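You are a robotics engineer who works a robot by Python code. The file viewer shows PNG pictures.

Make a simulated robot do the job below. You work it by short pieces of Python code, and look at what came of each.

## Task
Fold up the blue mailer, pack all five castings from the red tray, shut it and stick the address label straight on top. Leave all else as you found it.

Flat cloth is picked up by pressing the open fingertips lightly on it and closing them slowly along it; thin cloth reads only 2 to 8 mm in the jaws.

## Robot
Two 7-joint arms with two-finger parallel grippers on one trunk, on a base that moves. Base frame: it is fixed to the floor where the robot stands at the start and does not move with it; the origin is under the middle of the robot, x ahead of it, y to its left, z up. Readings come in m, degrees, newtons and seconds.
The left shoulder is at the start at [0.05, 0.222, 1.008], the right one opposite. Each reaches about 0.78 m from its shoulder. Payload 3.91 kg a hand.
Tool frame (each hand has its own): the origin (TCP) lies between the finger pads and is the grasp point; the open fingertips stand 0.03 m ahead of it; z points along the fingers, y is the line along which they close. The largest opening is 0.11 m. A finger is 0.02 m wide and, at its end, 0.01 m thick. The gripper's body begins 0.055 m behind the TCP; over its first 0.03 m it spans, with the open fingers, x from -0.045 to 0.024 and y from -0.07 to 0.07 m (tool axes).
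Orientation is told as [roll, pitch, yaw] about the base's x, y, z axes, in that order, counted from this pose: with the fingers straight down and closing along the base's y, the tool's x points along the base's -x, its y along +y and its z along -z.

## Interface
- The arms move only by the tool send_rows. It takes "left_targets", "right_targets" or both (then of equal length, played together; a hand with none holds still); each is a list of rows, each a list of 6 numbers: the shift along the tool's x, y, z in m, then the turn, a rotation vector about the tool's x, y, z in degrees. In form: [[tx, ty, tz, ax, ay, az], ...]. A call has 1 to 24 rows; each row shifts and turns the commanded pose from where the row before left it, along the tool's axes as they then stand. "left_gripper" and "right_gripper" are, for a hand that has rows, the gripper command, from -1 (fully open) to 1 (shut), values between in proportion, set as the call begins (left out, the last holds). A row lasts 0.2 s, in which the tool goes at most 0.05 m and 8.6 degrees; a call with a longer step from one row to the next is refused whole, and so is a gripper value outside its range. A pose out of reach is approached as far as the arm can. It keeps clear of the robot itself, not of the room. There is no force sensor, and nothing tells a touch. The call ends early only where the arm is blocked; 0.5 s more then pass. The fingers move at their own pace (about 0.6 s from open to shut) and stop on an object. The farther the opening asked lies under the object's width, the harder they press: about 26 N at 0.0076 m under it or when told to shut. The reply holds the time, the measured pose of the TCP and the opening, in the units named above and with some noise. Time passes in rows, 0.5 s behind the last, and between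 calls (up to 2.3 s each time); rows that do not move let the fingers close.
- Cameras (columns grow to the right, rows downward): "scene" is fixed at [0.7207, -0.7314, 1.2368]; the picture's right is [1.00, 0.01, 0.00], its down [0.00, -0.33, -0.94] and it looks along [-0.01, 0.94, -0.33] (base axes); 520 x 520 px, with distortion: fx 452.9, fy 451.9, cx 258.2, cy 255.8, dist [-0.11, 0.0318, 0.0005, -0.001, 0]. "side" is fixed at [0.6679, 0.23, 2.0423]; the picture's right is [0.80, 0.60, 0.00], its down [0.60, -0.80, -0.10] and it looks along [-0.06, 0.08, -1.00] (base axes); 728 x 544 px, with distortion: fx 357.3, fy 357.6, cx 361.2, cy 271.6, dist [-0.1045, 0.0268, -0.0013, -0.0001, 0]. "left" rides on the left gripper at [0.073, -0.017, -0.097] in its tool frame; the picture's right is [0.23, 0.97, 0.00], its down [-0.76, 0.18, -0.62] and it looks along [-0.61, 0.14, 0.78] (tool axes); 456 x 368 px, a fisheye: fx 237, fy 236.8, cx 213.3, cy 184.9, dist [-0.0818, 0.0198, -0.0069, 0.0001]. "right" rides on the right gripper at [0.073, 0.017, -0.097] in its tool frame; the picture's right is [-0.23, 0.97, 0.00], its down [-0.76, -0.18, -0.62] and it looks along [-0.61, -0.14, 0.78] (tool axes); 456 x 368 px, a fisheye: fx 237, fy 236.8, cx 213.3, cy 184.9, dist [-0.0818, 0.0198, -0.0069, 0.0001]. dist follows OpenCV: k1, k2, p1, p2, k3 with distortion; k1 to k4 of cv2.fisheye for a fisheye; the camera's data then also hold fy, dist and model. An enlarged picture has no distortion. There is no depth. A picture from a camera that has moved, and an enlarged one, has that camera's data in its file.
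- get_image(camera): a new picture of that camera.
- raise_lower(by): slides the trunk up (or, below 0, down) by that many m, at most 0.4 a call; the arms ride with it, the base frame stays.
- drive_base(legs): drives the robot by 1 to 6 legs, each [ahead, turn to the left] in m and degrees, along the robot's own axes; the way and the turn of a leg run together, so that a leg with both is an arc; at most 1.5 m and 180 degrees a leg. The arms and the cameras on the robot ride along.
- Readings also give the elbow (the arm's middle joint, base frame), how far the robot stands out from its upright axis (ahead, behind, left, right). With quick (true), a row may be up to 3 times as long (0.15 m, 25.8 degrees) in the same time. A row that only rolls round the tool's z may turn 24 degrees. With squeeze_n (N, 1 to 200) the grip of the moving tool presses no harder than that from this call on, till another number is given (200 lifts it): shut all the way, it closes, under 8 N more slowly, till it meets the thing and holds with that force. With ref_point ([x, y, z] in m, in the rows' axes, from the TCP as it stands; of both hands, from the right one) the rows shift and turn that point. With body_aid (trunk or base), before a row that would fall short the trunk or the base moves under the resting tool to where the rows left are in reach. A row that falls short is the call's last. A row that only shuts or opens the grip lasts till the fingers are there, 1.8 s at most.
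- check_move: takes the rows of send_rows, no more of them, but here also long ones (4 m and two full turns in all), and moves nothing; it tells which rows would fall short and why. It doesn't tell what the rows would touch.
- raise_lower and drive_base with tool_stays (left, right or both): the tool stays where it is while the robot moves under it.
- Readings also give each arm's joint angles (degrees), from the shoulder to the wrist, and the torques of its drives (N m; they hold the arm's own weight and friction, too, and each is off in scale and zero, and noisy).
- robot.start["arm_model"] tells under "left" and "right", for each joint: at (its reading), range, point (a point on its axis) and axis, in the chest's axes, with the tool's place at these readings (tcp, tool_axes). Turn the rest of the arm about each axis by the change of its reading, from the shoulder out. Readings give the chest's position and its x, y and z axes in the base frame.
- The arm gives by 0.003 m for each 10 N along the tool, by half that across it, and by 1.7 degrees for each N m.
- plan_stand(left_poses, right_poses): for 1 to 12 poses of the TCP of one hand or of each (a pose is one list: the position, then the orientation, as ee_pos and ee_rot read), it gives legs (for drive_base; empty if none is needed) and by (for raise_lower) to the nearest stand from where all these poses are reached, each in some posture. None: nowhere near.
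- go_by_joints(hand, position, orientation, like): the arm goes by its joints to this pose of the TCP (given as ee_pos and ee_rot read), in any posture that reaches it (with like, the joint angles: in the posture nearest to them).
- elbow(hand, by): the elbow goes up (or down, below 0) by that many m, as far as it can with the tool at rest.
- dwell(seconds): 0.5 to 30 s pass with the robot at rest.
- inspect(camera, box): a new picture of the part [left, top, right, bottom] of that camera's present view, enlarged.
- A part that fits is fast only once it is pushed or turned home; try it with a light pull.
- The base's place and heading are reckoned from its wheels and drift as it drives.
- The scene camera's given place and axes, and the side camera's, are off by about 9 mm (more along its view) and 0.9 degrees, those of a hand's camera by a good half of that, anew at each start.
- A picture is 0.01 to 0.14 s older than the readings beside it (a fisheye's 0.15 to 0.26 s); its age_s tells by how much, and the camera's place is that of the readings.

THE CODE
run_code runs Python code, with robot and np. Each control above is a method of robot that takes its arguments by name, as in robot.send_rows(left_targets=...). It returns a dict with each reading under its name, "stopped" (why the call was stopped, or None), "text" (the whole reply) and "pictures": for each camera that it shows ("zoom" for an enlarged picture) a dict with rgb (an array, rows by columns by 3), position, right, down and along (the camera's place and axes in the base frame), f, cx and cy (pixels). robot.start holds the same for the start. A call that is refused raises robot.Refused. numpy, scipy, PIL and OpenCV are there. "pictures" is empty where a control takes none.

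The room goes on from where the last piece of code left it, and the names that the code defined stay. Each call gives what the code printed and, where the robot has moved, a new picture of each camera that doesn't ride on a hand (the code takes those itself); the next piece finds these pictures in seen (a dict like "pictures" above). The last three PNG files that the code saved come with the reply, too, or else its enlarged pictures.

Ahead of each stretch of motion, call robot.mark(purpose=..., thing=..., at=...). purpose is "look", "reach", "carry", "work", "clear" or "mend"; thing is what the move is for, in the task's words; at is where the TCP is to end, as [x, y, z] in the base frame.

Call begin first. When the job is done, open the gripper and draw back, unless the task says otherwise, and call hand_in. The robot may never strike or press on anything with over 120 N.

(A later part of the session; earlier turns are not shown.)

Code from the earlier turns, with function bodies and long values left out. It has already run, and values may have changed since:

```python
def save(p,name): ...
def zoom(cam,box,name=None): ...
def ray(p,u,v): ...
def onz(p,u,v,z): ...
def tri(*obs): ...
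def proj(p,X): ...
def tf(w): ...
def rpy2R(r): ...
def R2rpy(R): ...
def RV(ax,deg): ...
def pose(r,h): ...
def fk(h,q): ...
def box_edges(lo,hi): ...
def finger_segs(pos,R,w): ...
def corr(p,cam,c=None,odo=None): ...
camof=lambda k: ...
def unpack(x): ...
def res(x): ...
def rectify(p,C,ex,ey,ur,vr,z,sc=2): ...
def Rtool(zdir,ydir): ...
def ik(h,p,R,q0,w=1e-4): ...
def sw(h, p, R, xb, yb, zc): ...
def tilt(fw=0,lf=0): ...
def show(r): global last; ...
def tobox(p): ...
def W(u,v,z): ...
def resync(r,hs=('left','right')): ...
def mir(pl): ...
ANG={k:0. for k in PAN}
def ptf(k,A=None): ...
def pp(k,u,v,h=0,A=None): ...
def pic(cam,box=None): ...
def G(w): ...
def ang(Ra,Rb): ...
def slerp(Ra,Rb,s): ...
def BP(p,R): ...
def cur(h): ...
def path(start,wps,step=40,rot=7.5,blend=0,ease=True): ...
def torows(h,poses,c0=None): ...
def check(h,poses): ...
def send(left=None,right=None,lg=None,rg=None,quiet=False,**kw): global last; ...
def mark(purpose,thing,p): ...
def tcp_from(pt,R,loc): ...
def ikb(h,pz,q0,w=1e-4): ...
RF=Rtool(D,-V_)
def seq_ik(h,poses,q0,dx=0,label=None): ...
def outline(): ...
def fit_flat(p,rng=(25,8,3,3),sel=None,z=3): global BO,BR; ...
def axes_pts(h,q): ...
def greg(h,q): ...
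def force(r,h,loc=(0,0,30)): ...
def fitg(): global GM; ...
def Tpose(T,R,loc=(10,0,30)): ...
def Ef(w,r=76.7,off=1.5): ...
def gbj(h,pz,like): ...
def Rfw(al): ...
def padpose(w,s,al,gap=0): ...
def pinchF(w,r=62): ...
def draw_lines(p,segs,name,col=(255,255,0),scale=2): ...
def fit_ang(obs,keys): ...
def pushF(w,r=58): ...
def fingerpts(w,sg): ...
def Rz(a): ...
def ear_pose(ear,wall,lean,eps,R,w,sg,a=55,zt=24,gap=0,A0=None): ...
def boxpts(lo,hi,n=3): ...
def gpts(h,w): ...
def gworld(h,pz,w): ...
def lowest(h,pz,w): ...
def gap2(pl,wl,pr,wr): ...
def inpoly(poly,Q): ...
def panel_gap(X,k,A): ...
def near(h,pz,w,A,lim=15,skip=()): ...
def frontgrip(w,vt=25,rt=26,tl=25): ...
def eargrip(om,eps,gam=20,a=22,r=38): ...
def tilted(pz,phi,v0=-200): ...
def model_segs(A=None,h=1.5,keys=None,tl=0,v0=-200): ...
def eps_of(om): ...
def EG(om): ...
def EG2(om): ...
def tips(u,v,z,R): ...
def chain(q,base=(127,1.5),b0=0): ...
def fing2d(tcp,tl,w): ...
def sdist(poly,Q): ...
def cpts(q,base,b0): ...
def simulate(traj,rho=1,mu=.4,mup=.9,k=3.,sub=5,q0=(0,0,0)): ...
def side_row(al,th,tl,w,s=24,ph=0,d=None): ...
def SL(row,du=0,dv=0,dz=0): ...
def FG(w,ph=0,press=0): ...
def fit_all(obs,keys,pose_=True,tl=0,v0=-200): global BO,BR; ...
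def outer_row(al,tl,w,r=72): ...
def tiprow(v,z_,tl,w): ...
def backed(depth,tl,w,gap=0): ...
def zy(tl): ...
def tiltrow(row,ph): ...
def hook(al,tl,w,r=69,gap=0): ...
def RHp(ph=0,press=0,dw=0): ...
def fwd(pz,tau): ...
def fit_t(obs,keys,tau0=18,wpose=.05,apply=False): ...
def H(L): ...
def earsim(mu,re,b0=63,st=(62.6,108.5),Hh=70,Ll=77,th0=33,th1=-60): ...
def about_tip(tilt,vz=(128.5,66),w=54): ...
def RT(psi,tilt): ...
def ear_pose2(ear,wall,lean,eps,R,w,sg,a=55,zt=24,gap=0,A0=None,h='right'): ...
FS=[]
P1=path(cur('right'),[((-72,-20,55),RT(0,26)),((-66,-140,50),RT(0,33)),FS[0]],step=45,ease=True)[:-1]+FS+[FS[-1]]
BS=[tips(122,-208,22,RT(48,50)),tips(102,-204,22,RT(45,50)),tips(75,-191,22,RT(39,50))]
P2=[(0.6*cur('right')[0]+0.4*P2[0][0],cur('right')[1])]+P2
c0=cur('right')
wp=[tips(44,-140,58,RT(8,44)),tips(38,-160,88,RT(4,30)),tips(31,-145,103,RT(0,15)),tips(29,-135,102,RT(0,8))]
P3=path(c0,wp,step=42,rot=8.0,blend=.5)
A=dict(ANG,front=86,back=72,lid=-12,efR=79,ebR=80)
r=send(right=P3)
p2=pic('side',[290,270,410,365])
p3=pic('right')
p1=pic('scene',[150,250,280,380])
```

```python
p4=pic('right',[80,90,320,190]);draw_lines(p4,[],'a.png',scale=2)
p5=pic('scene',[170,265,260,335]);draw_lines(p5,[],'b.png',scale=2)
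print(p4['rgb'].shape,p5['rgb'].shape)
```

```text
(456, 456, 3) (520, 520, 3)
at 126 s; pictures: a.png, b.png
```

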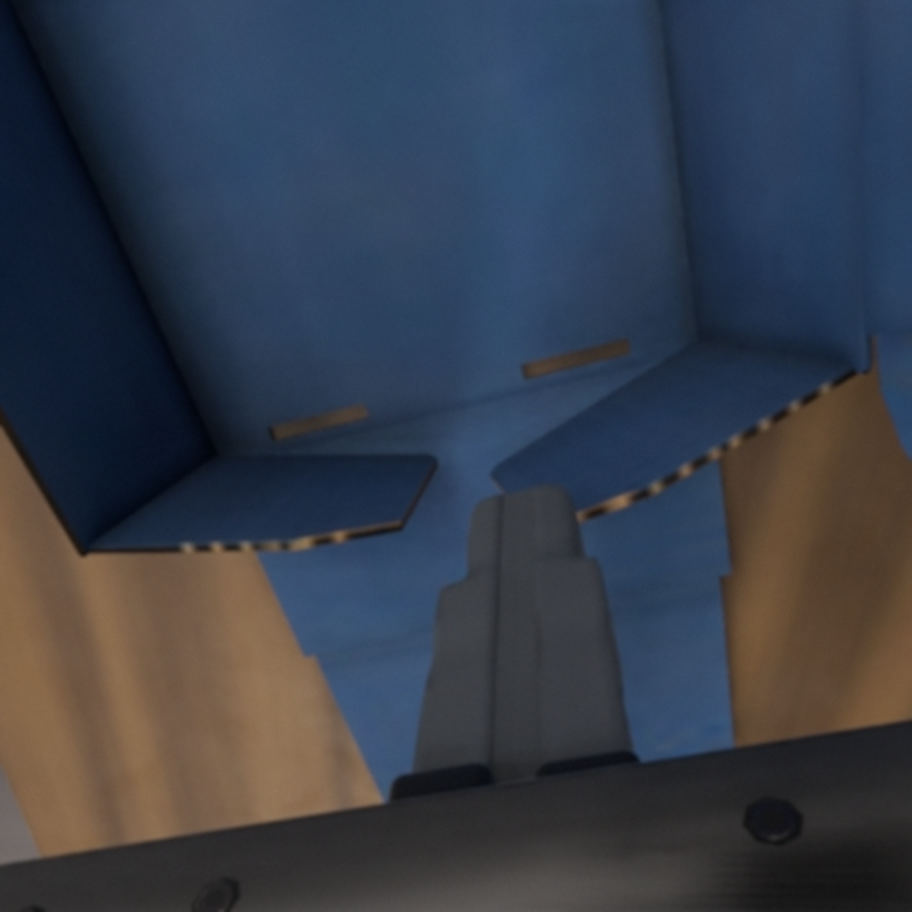

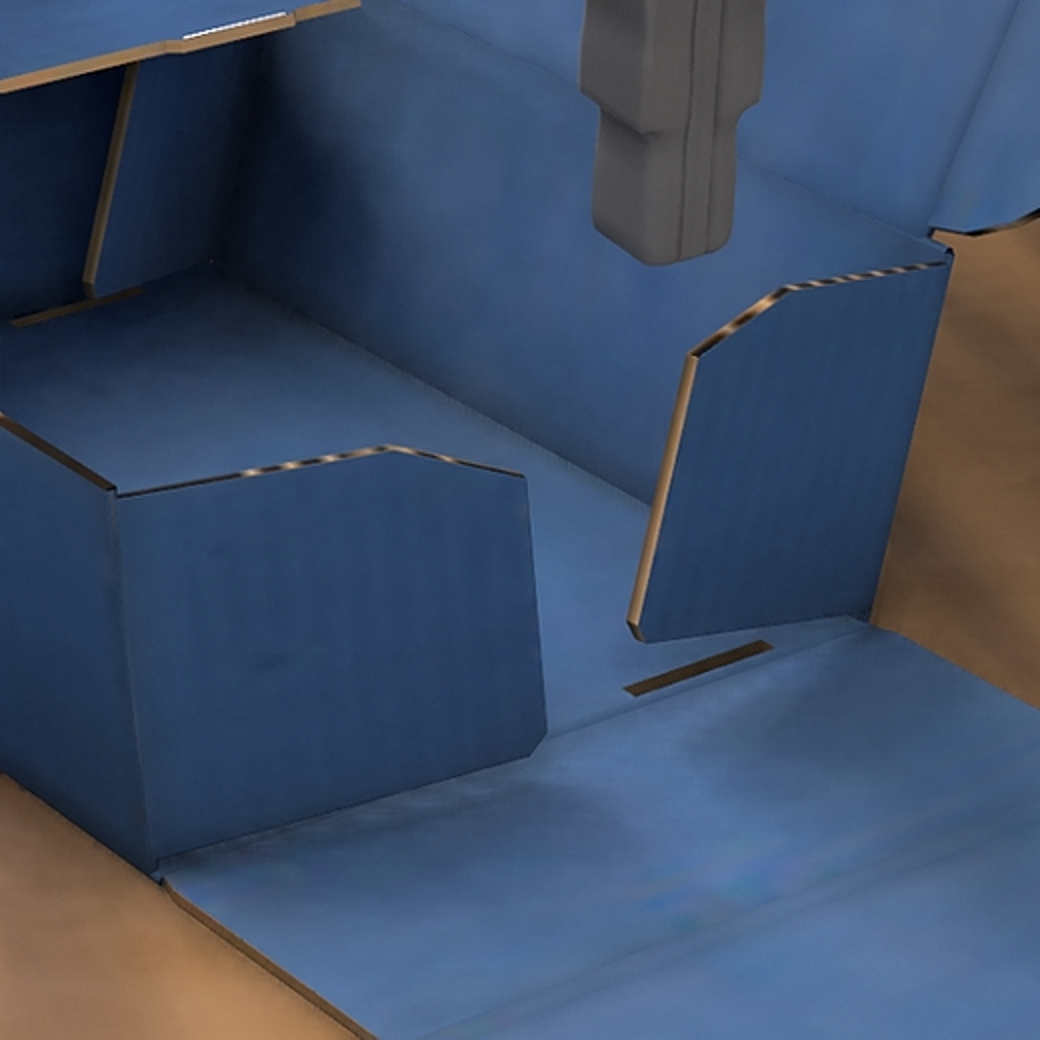

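```python
def T2(pa,a,pb,b):
    X,e=tri((pa,a[0]/2,a[1]/2),(pb,b[0]/2,b[1]/2));return np.round(tobox(X),1),round(e*1000,1)
for nm,a,b in [('f corner',(290,546),(391,447)),('f tiptop',(402,526),(524,476)),('f tipbot',(436,464),(546,736)),('f root top',(90,550),(118,494)),('b corner',(610,507),(785,289)),('b root top',(856,372),(944,263)),('b tipbot',(493,474),(633,622)),('slot',(525,373),(630,692))]:
    print(nm,T2(p4,a,p5,b))
print(np.round(tobox(tri((p4,520/2,492/2),(p5,665/2,244/2))[0]),1), cur('right')[0]+30*cur('right')[1][:,2])
```

```text
f corner (array([ -32.7, -134.2,   74.7]), np.float64(0.6))
f tiptop (array([  -7.2, -139.2,   63.4]), np.float64(0.3))
f tipbot (array([  -5.3, -140.4,   10.1]), np.float64(0.5))
f root top (array([ -82.3, -123.5,   75.9]), np.float64(0.3))
b corner (array([  49.1, -139.3,   85. ]), np.float64(3.6))
b root top (array([ 104. , -123.5,   72.3]), np.float64(0.3))
b tipbot (array([  14.4, -142. ,   28.2]), np.float64(0.3))
slot (array([  28.2, -120.8,    1.1]), np.float64(0.1))
[  30.8 -127.3   95.6] [  29. -135.  102.]
at 126 s; pictures: none, as the robot has not moved
```

```python
R8=RT(0,8)
Rs=[tips(30,-134.5,96,R8),tips(30,-134.5,90,R8),tips(28,-134.5,84,R8),tips(20,-134,80.5,R8),tips(11,-133.5,77,R8),tips(3,-133,74,R8),tips(0,-133,72,R8),tips(0,-133,72,R8)]
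l0=cur('left')
Ls=[(l0[0]+[0,dv,dz],l0[1]) for dv,dz in [(0,0),(0,1),(0,3),(-.5,5),(-1,6),(-1,6),(-1,6),(-1,6)]]
mark('work','front and back walls of the blue mailer',Rs[-1][0])
r=send(left=Ls,right=Rs,rg=G(66))
print(force(r,'left'),force(r,'right'))
A=dict(ANG,front=88.5,back=88.5,lid=-12,efR=79,ebR=77,efL=90,ebL=90,outL=88,topL=55,inL=38)
p2=pic('side',[295,220,385,290]);p3=pic('right');p1=pic('scene',[125,225,260,360])
draw_lines(p1,[],'a.png',scale=2);draw_lines(p2,[],'b.png',scale=2);draw_lines(p3,model_segs(A),'c.png',scale=2)
```

```text
l err mm [0.2 1.2 0.8] deg [-0.2  0.2  0.1] box [-17.3 118.6 102.2] w 0.0577 q [94.5, 31.4, -87.3, 103.8, -84.0, 68.9, 87.7] tq [10.6, 1.24, 8.23, -1.5, -0.01, -0.67, 0.03] elb [-49. 486. 254.]
r err mm [4.6 1.1 5.3] deg [ 0.  -0.1  0. ] box [   4.6 -136.   107. ] w 0.0654 q [99.6, 40.5, -93.5, 75.5, -76.1, 91.7, -69.8] tq [7.56, -0.57, 2.2, 0.78, 0.44, 0.68, 0.02] elb [-273. -241.  270.]
clock: 127.5 | left joints allow a turn about the tool's z of: [260.0, -80.0] | right joints allow a turn about the tool's z of: [250.0, -100.0] | robot x, y, heading: [0.0483, 0.1403, 24.7] | chest position: [0.0443, 0.1404, 1.0104] | stopped: None
(array([-0.6,  1.2,  1. ]), array([ 1.15, -1.3 , -0.61,  0.74, -0.16,  0.1 , -0.06])) (array([ 3.7, -1.6, 13.4]), array([-0.37, -0.13,  0.6 , -0.2 , -0.02,  0.03, -0.02]))
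at 128 s; pictures: scene, side, a.png, b.png, c.png
```

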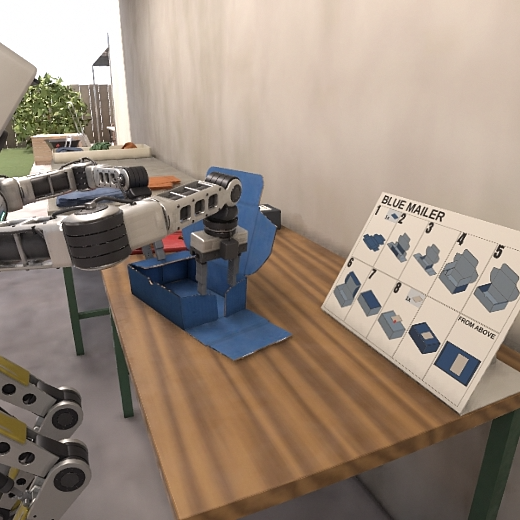

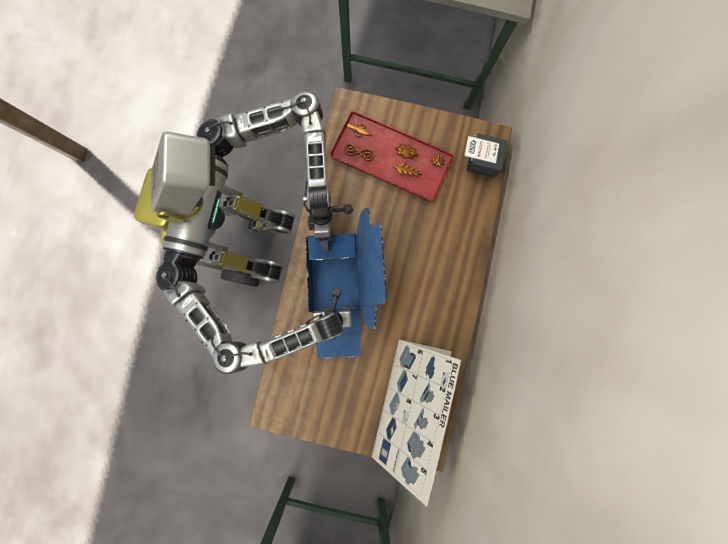

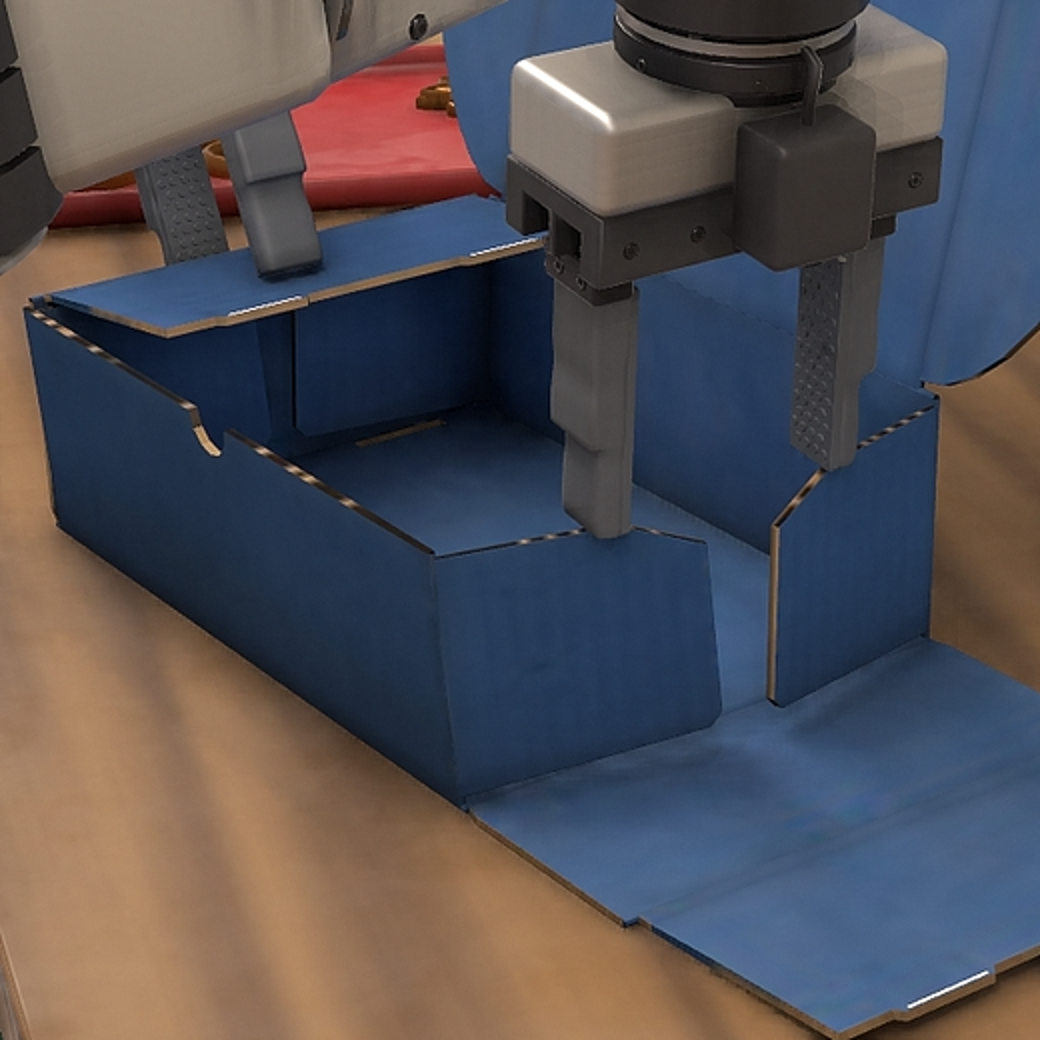

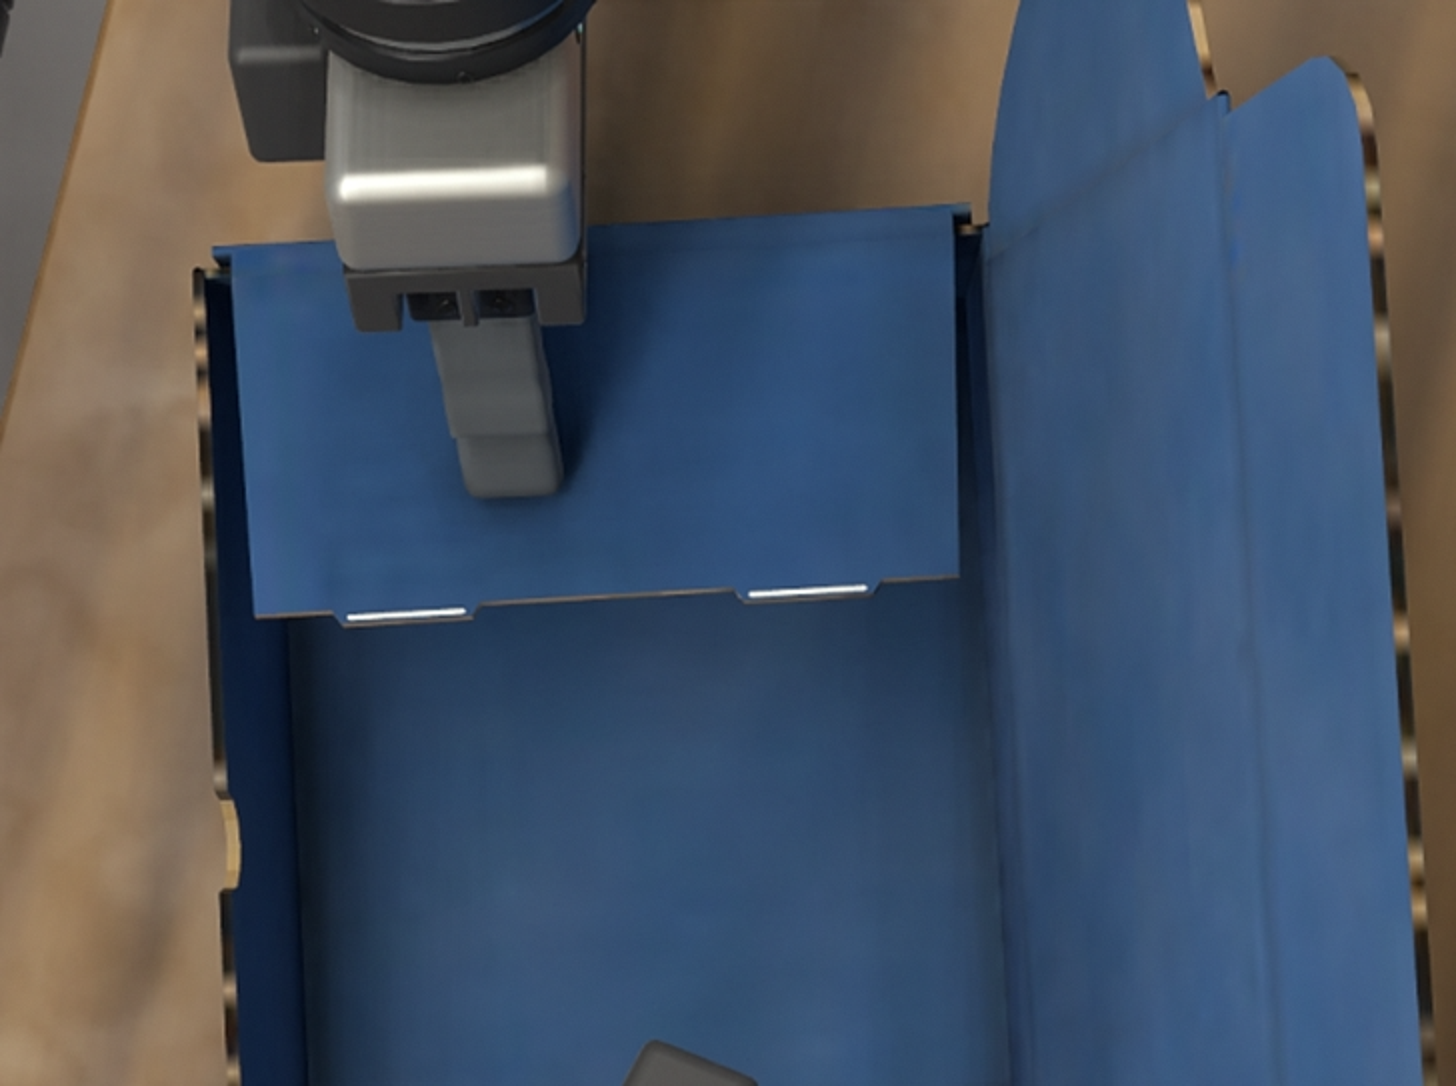

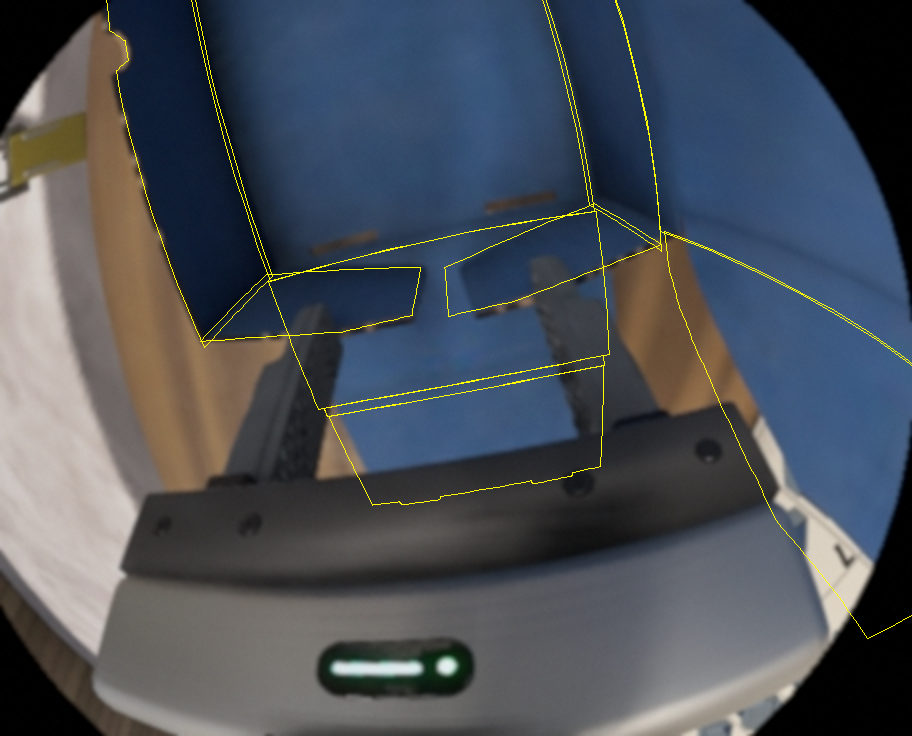

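```python
ANG.update(A)
obs=H([(p2,'outL',82.3,206.3,-1.5,970,203),(p2,'outL',-82.3,206.3,-1.5,213,247),(p2,'inL',-75.5,288,-1.5,256,615),(p2,'inL',75.5,288,-1.5,958,575),(p2,'front',-158,125,0,199,272),(p2,'back',159,125,0,986,230),(p2,'lid',317.5,117,0,1224,94),
(p1,'front',-158,125,0,28,305),(p1,'front',-81.3,125,-1.5,57,525),(p1,'front',-158,-125,0,434,553),(p1,'front',-81.3,-125,-1.5,465,808),(p1,'back',159,-125,0,936,398),(p1,'base',81.3,-126,1.5,928,637),(p1,'inL',-75.5,288,-1.5,166,327),(p1,'outR',-82.3,-206.3,1.5,628,918),(p1,'base',43,121,1.5,400,434),(p2,'front',-158,10,0,222,797),(p2,'front',-158,-10,0,227,893)])
fit_all(obs,['front','back','lid','outL','topL','inL'])
for k,u,v in [('outL',82,206.3),('topL',79,212.3),('inL',75,288)]: print(k,u,v,np.round(pp(k,u,v,0),1))
print(cur('left'),cur('right')[0])
draw_lines(p1,model_segs(ANG),'a.png',scale=2);draw_lines(p2,model_segs(ANG),'b.png',scale=2)
```

```text
shift [1.9 0.  0.9] {'front': 86.7, 'back': 86.8, 'lid': -14.1, 'outL': 88.7, 'topL': 62.4, 'inL': 25.1} res mm [-0.4  0.2 -0.4  0.  -0.6 -0.  -0.1 -0.1 -0.   0.5 -0.3 -0.4 -0.   0.9  0.   0.2  0.6 -0.5  0.4 -0.1 -1.3 -0.7  0.2 -0.7  0.6 -1.1 -0.   0.1 -0.1 -0.5  0.5
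 -1.9 -0.   0.6 -0.2 -0.2]
outL 82 206.3 [ 82.  128.7  80.8]
topL 79 212.3 [ 79.  123.5  83.7]
inL 75 288 [75.  48.  88.7]
(array([-17.6253, 117.6539, 101.4452]), array([[ 0.9999, -0.014 , -0.0065],
       [-0.0154, -0.9062, -0.4226],
       [ 0.    ,  0.4226, -0.9063]])) [  -4.0552 -137.1566  101.708 ]
at 128 s; pictures: a.png, b.png
```

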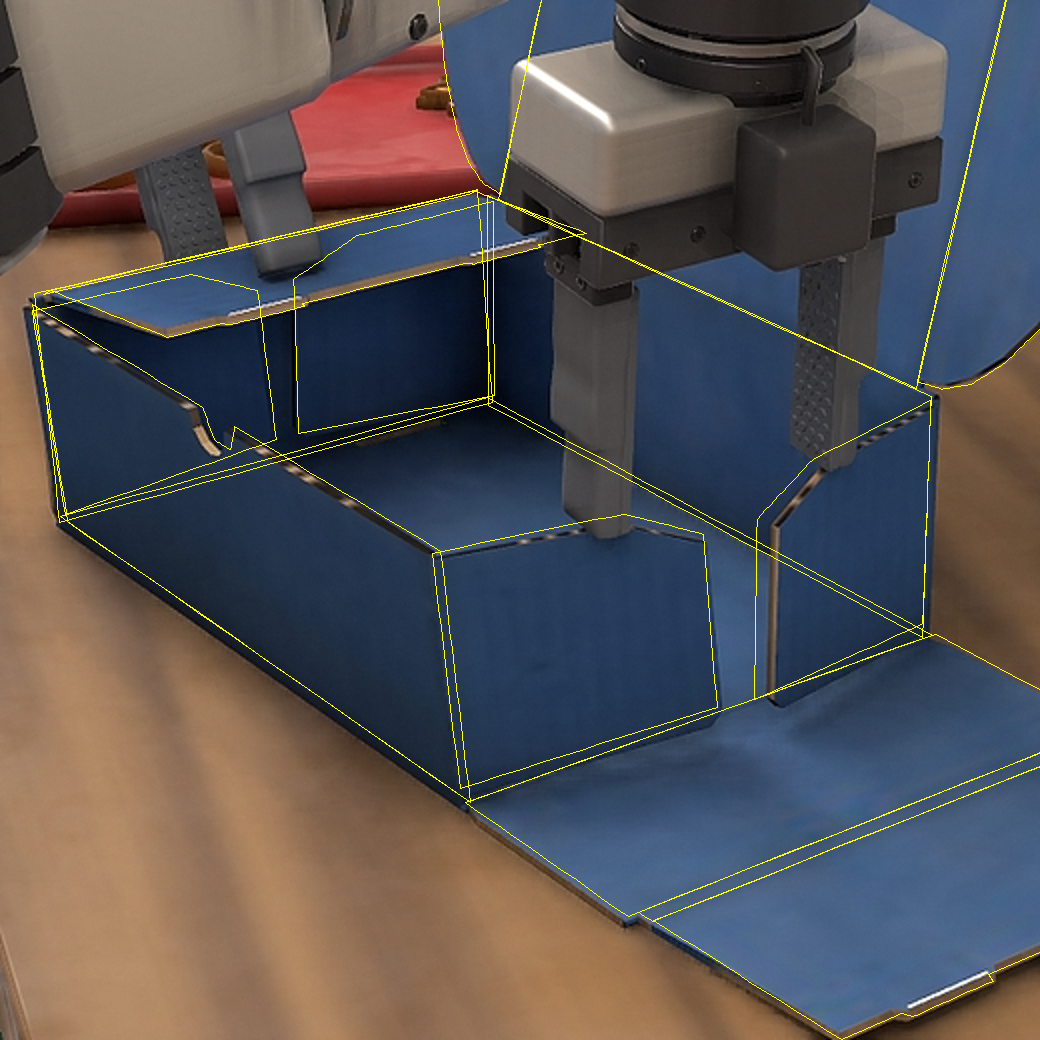

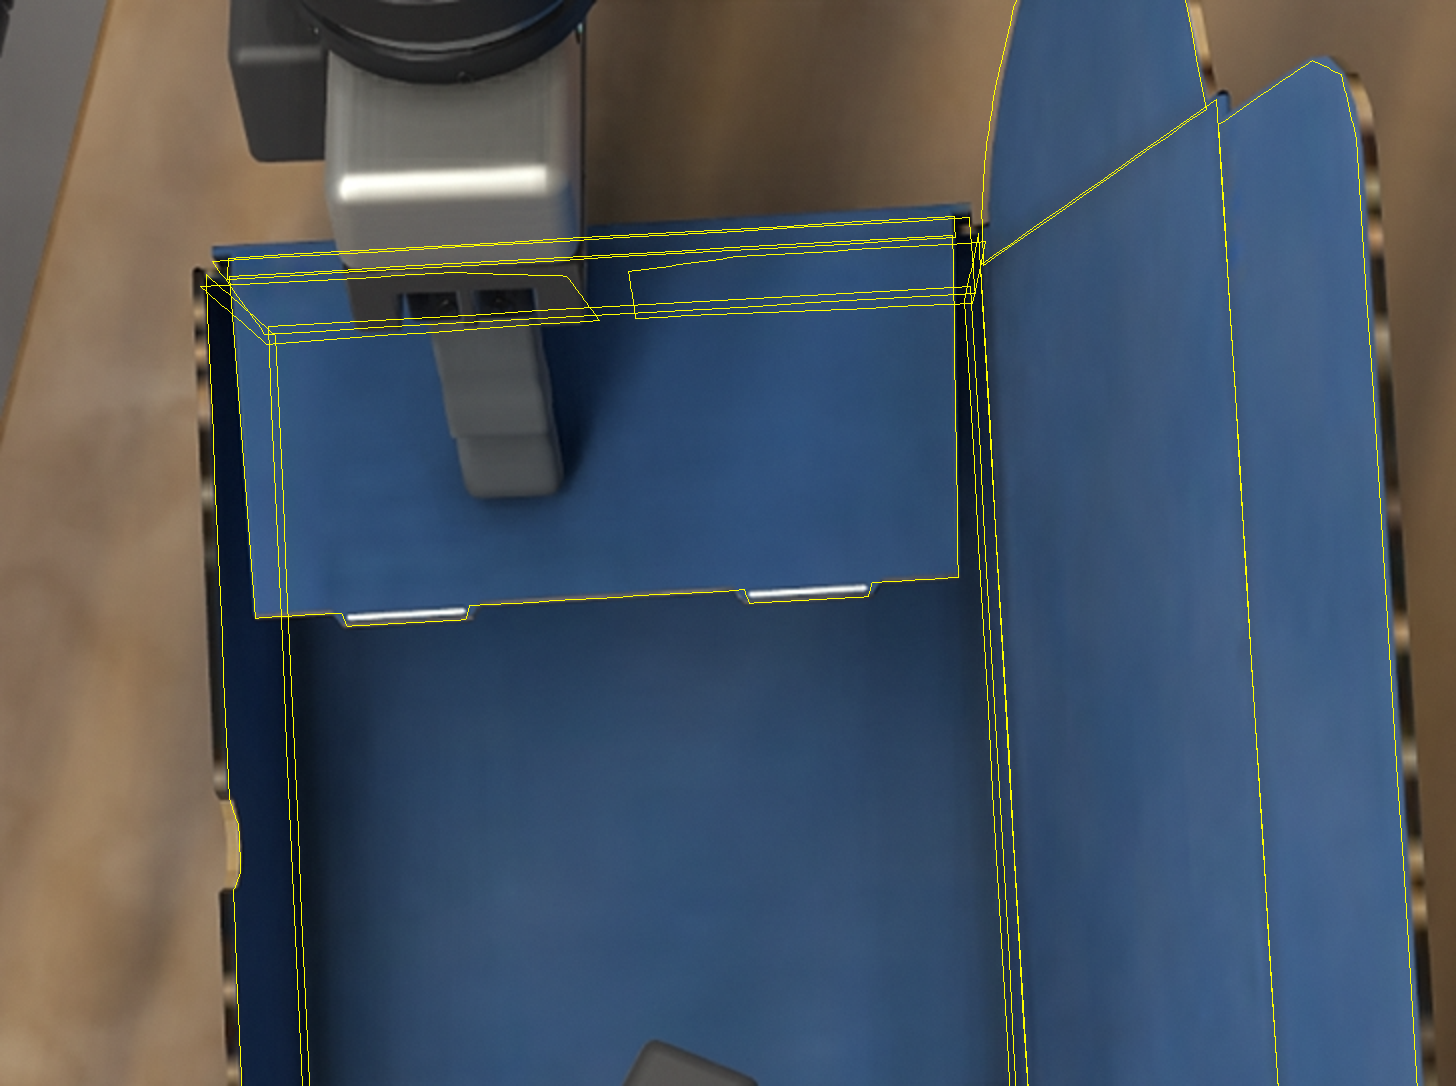

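```python
uS=-19
rows=[about_tip(19,(131,61),58),about_tip(11,(131,59),58),about_tip(4,(131.5,55),58),about_tip(0,(134,49),58),about_tip(0,(137.5,42),58)]
Ls=[SL(r_) for r_ in rows]
for pz in Ls+[tips(uS,124.5,13,RF)]: print(np.round(pz[0],1),near('left',pz,58,ANG,lim=20,skip=('inL','outL','topL','efL','ebL')),gap2(pz,58,cur('right'),66))
check('left',Ls+[tips(uS,124.5,13,RF)])
mark('work','left inner wall of the blue mailer',Ls[-1][0])
r=send(left=Ls)
print(force(r,'left'),force(r,'right'))
p2=pic('side',[295,220,385,290]);p1=pic('scene',[125,225,215,315]);p3=pic('left')
draw_lines(p1,[],'a.png',scale=2);draw_lines(p2,[],'b.png',scale=2);draw_lines(p3,[],'c.png',scale=2)
```

```text
[-19.  113.3  98.8] {} 134
[-19.  108.3  94. ] {} 121
[-19.  104.7  86.9] {} 107
[-19. 105.  79.] {} 103
[-19.  108.5  72. ] {} 107
[-19.  124.5  43. ] {'fing-base': 10, 'cam-lid': 16, 'cam-flL': 14} 119
check left every row is in reach
l err mm [0.1 1.1 2.8] deg [-0.4  0.  -0. ] box [-18.9 109.6  74.8] w 0.0577 q [98.9, 14.4, -95.0, 88.6, -81.3, 87.1, 89.7] tq [10.45, 2.07, 6.35, -1.04, -0.06, 0.03, 0.08] elb [-39. 398. 275.]
r err mm [4.  0.9 5.2] deg [-0.  -0.   0.1] box [  -0.  -136.3  106.9] w 0.0655 q [99.6, 40.5, -93.5, 75.5, -76.1, 91.8, -69.8] tq [7.88, -1.16, 2.28, 0.74, 0.45, 0.58, 0.0] elb [-279. -236.  270.]
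clock: 129.0 | left joints allow a turn about the tool's z of: [260.0, -80.0] | robot x, y, heading: [0.0483, 0.1403, 24.7] | chest position: [0.0442, 0.1403, 1.0104] | stopped: None
(array([-0.4, -0.5,  4.6]), array([ 0.51, -1.29, -0.49,  0.1 , -0.09,  0.08, -0.08])) (array([ 3.2, -2. , 13.1]), array([-0.49,  0.26,  0.73, -0.15,  0.01,  0.  , -0.  ]))
at 129 s; pictures: scene, side, a.png, b.png, c.png
```

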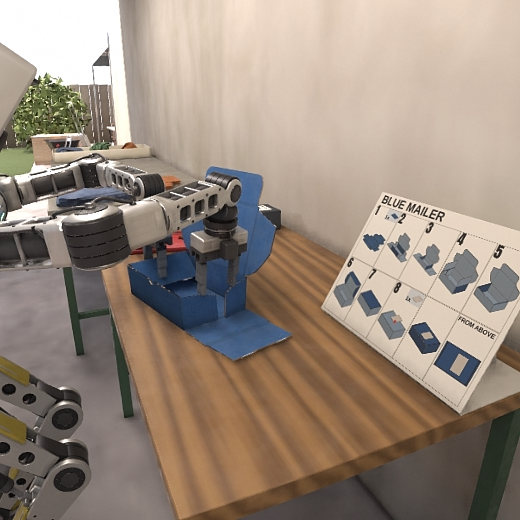

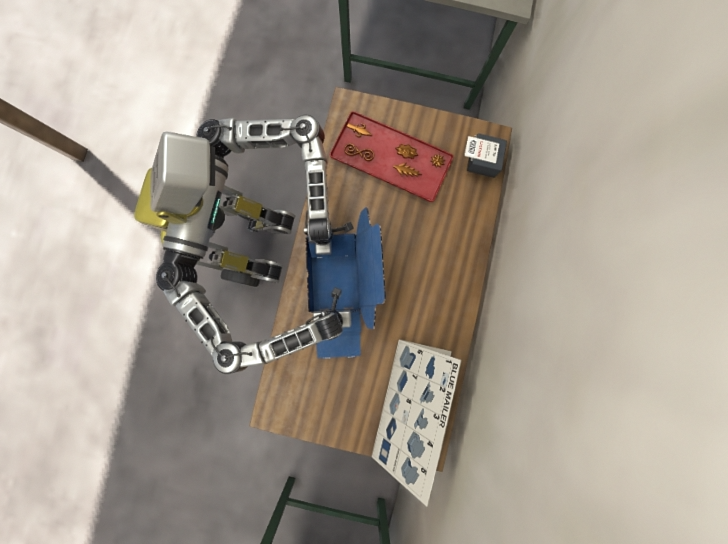

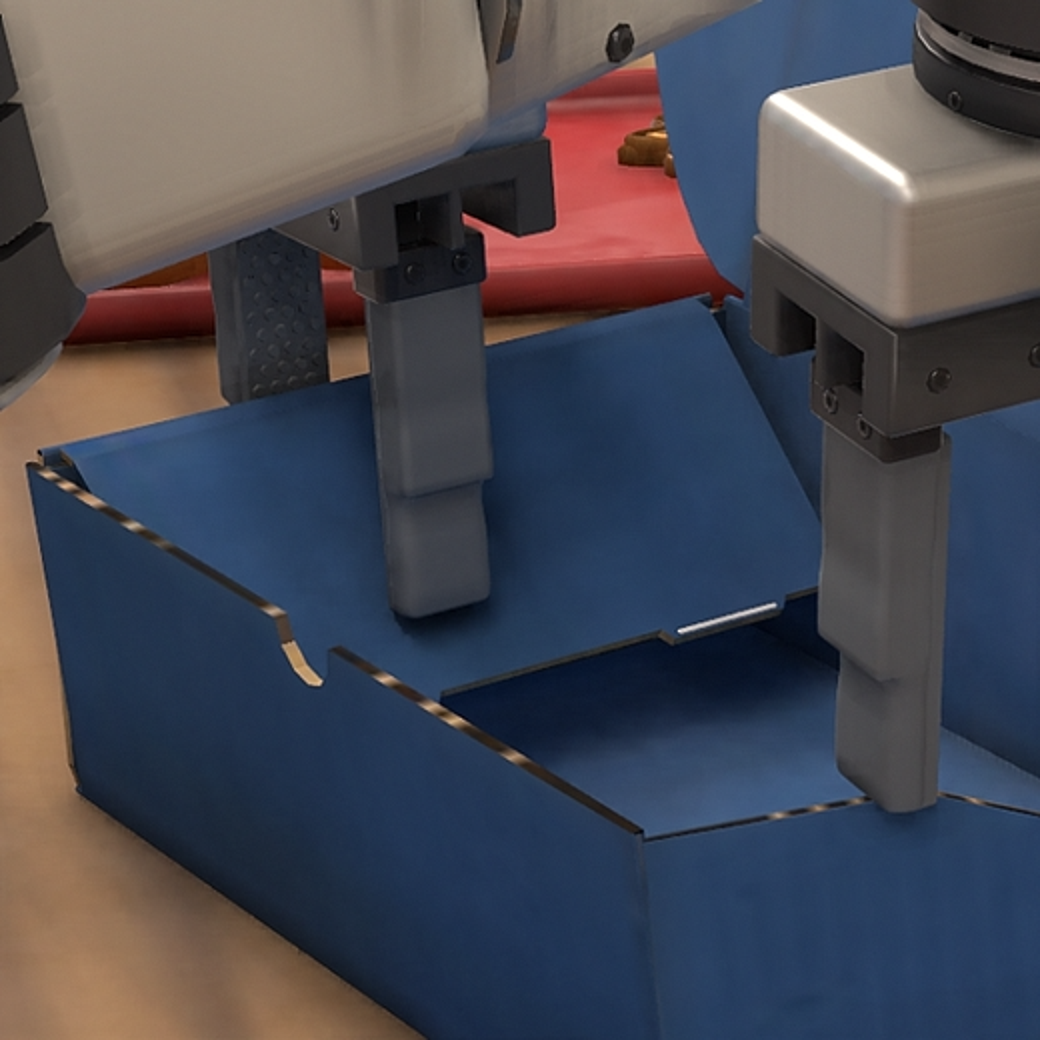

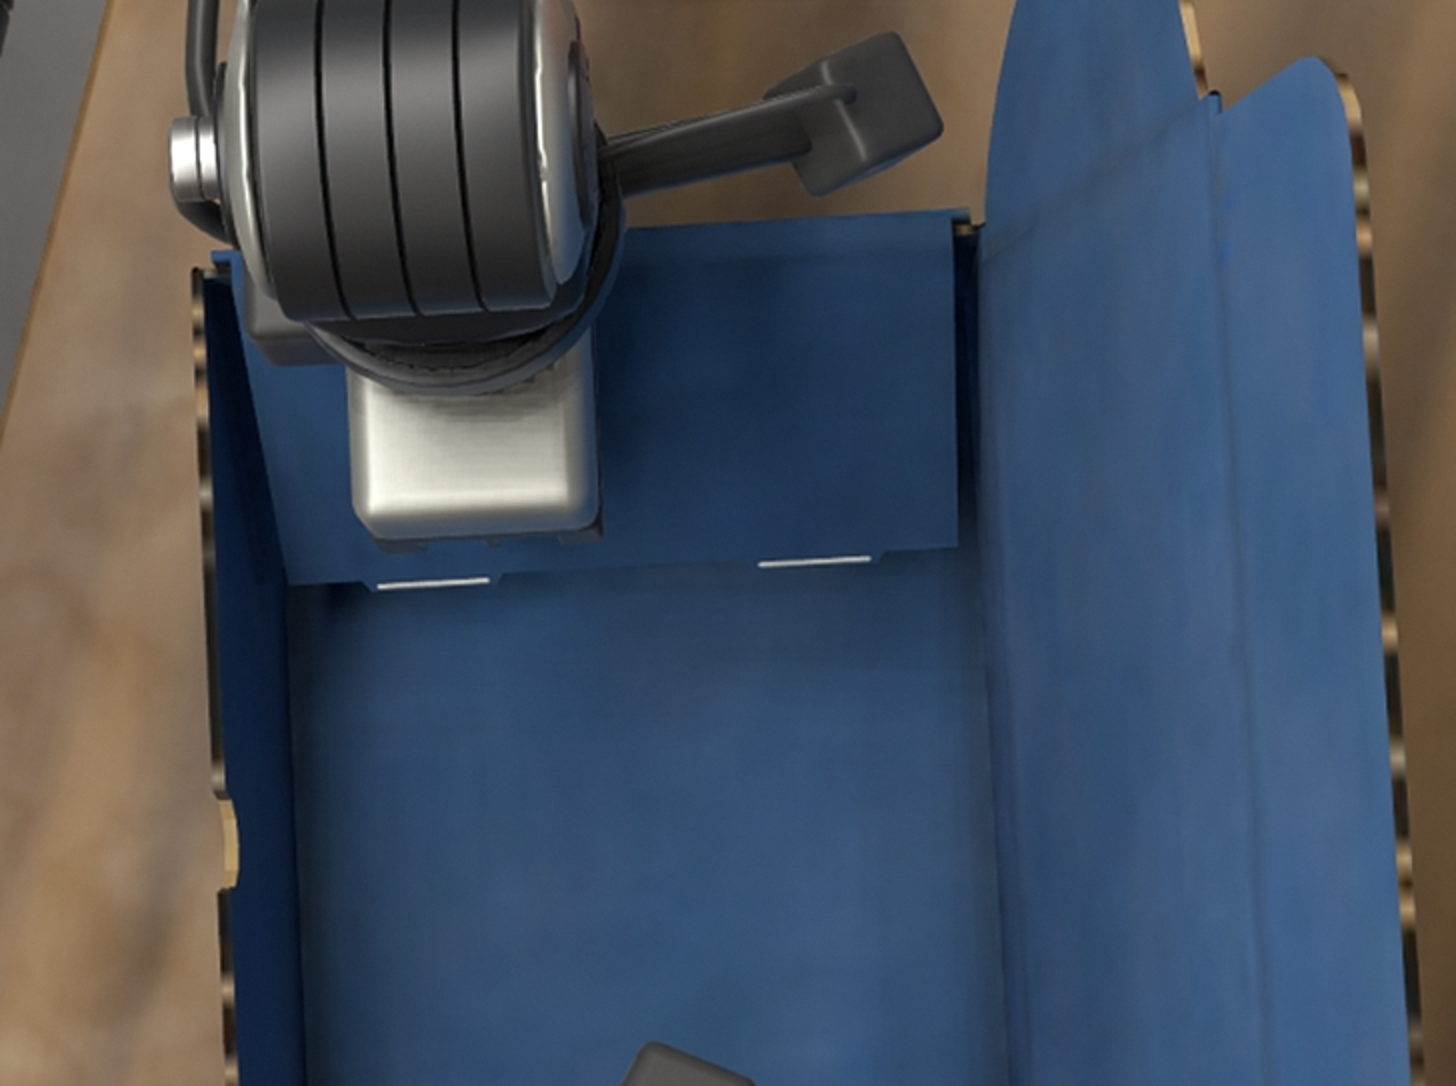

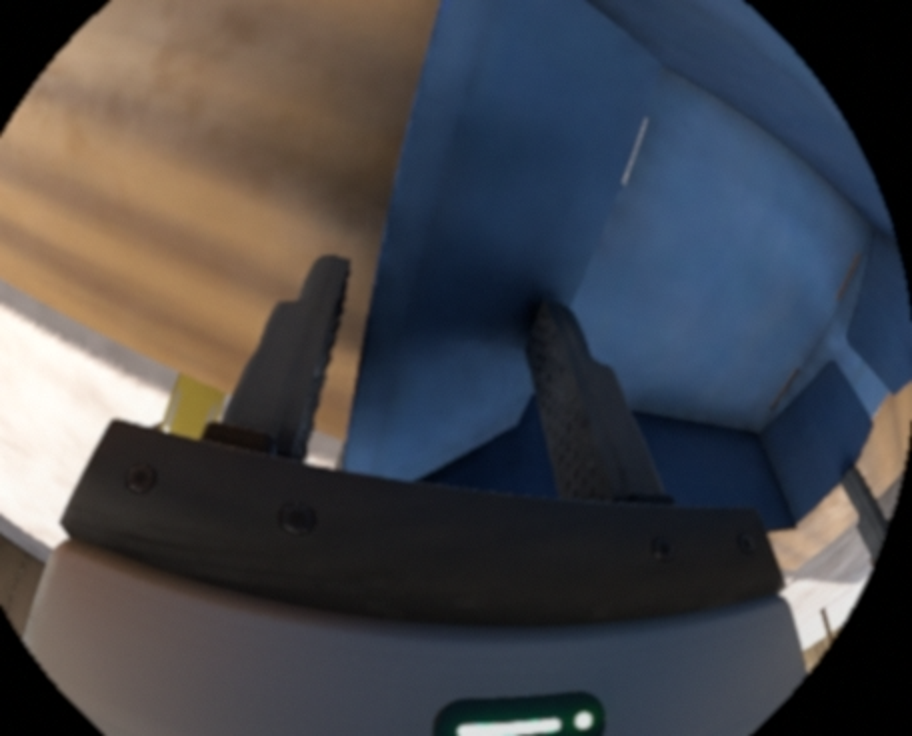

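```python
mark('work','left inner wall of the blue mailer',tips(uS,124.5,13,RF)[0])
r=send(left=[tips(uS,112.5,34,RF),tips(uS,116.5,24,RF)],lg=G(42));print(force(r,'left'))
r=send(left=[tips(uS,121,18,RF),tips(uS,124,13,RF)],lg=G(26));print(force(r,'left'),force(r,'right'))
p2=pic('side',[295,220,385,290]);p1=pic('scene',[125,225,215,315]);p3=pic('left')
draw_lines(p1,[],'a.png',scale=2);draw_lines(p2,[],'b.png',scale=2);draw_lines(p3,[],'c.png',scale=2)
```

```text
l err mm [-1.2  0.2  0.9] deg [-0.2  0.3 -0.1] box [-20.2 116.7  54.9] w 0.0419 q [97.1, 15.6, -96.3, 90.2, -82.8, 85.5, 89.9] tq [10.75, 2.27, 6.63, -1.06, 0.01, 0.23, 0.06] elb [-37. 406. 269.]
r err mm [2.3 0.1 4. ] deg [-0.  -0.   0.1] box [  -1.7 -137.   105.7] w 0.0656 q [99.6, 40.5, -93.5, 75.5, -76.0, 91.8, -69.8] tq [7.99, -0.82, 2.26, 0.4, 0.35, 0.4, 0.0] elb [-279. -236.  270.]
clock: 129.8 | left joints allow a turn about the tool's z of: [260.0, -80.0] | robot x, y, heading: [0.0483, 0.1403, 24.7] | chest position: [0.0442, 0.1403, 1.0104] | stopped: None
(array([-0.1, -1.4,  3.4]), array([ 0.58, -1.39, -0.57,  0.31, -0.11,  0.08, -0.06]))
l err mm [-1.1 -2.8  6.1] deg [-1.   0.  -0.1] box [-20.1 121.2  49.1] w 0.0281 q [96.6, 17.1, -96.5, 92.1, -83.8, 84.1, 90.4] tq [7.3, 2.86, -0.66, -0.34, -0.04, 2.36, 0.08] elb [-35. 411. 261.]
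r err mm [ 2.1 -0.5  4.5] deg [ 0.1 -0.   0.1] box [  -2.  -137.6  106.2] w 0.0666 q [99.5, 40.6, -93.5, 75.7, -76.0, 91.7, -69.7] tq [8.84, -0.5, 2.58, 0.04, 0.0, 0.16, 0.02] elb [-279. -237.  267.]
clock: 130.6 | left joints allow a turn about the tool's z of: [260.0, -80.0] | robot x, y, heading: [0.0482, 0.1402, 24.7] | chest position: [0.0438, 0.1397, 1.0105] | stopped: None
(array([ -0.1, -10.7,  14.4]), array([-0.86,  0.36,  1.06,  0.1 , -0.04,  0.03, -0.08])) (array([ 0.8, -0.4, 12.1]), array([-0.55, -0.01,  0.87, -0.18, -0.02,  0.03, -0.02]))
at 131 s; pictures: scene, side, a.png, b.png, c.png
```

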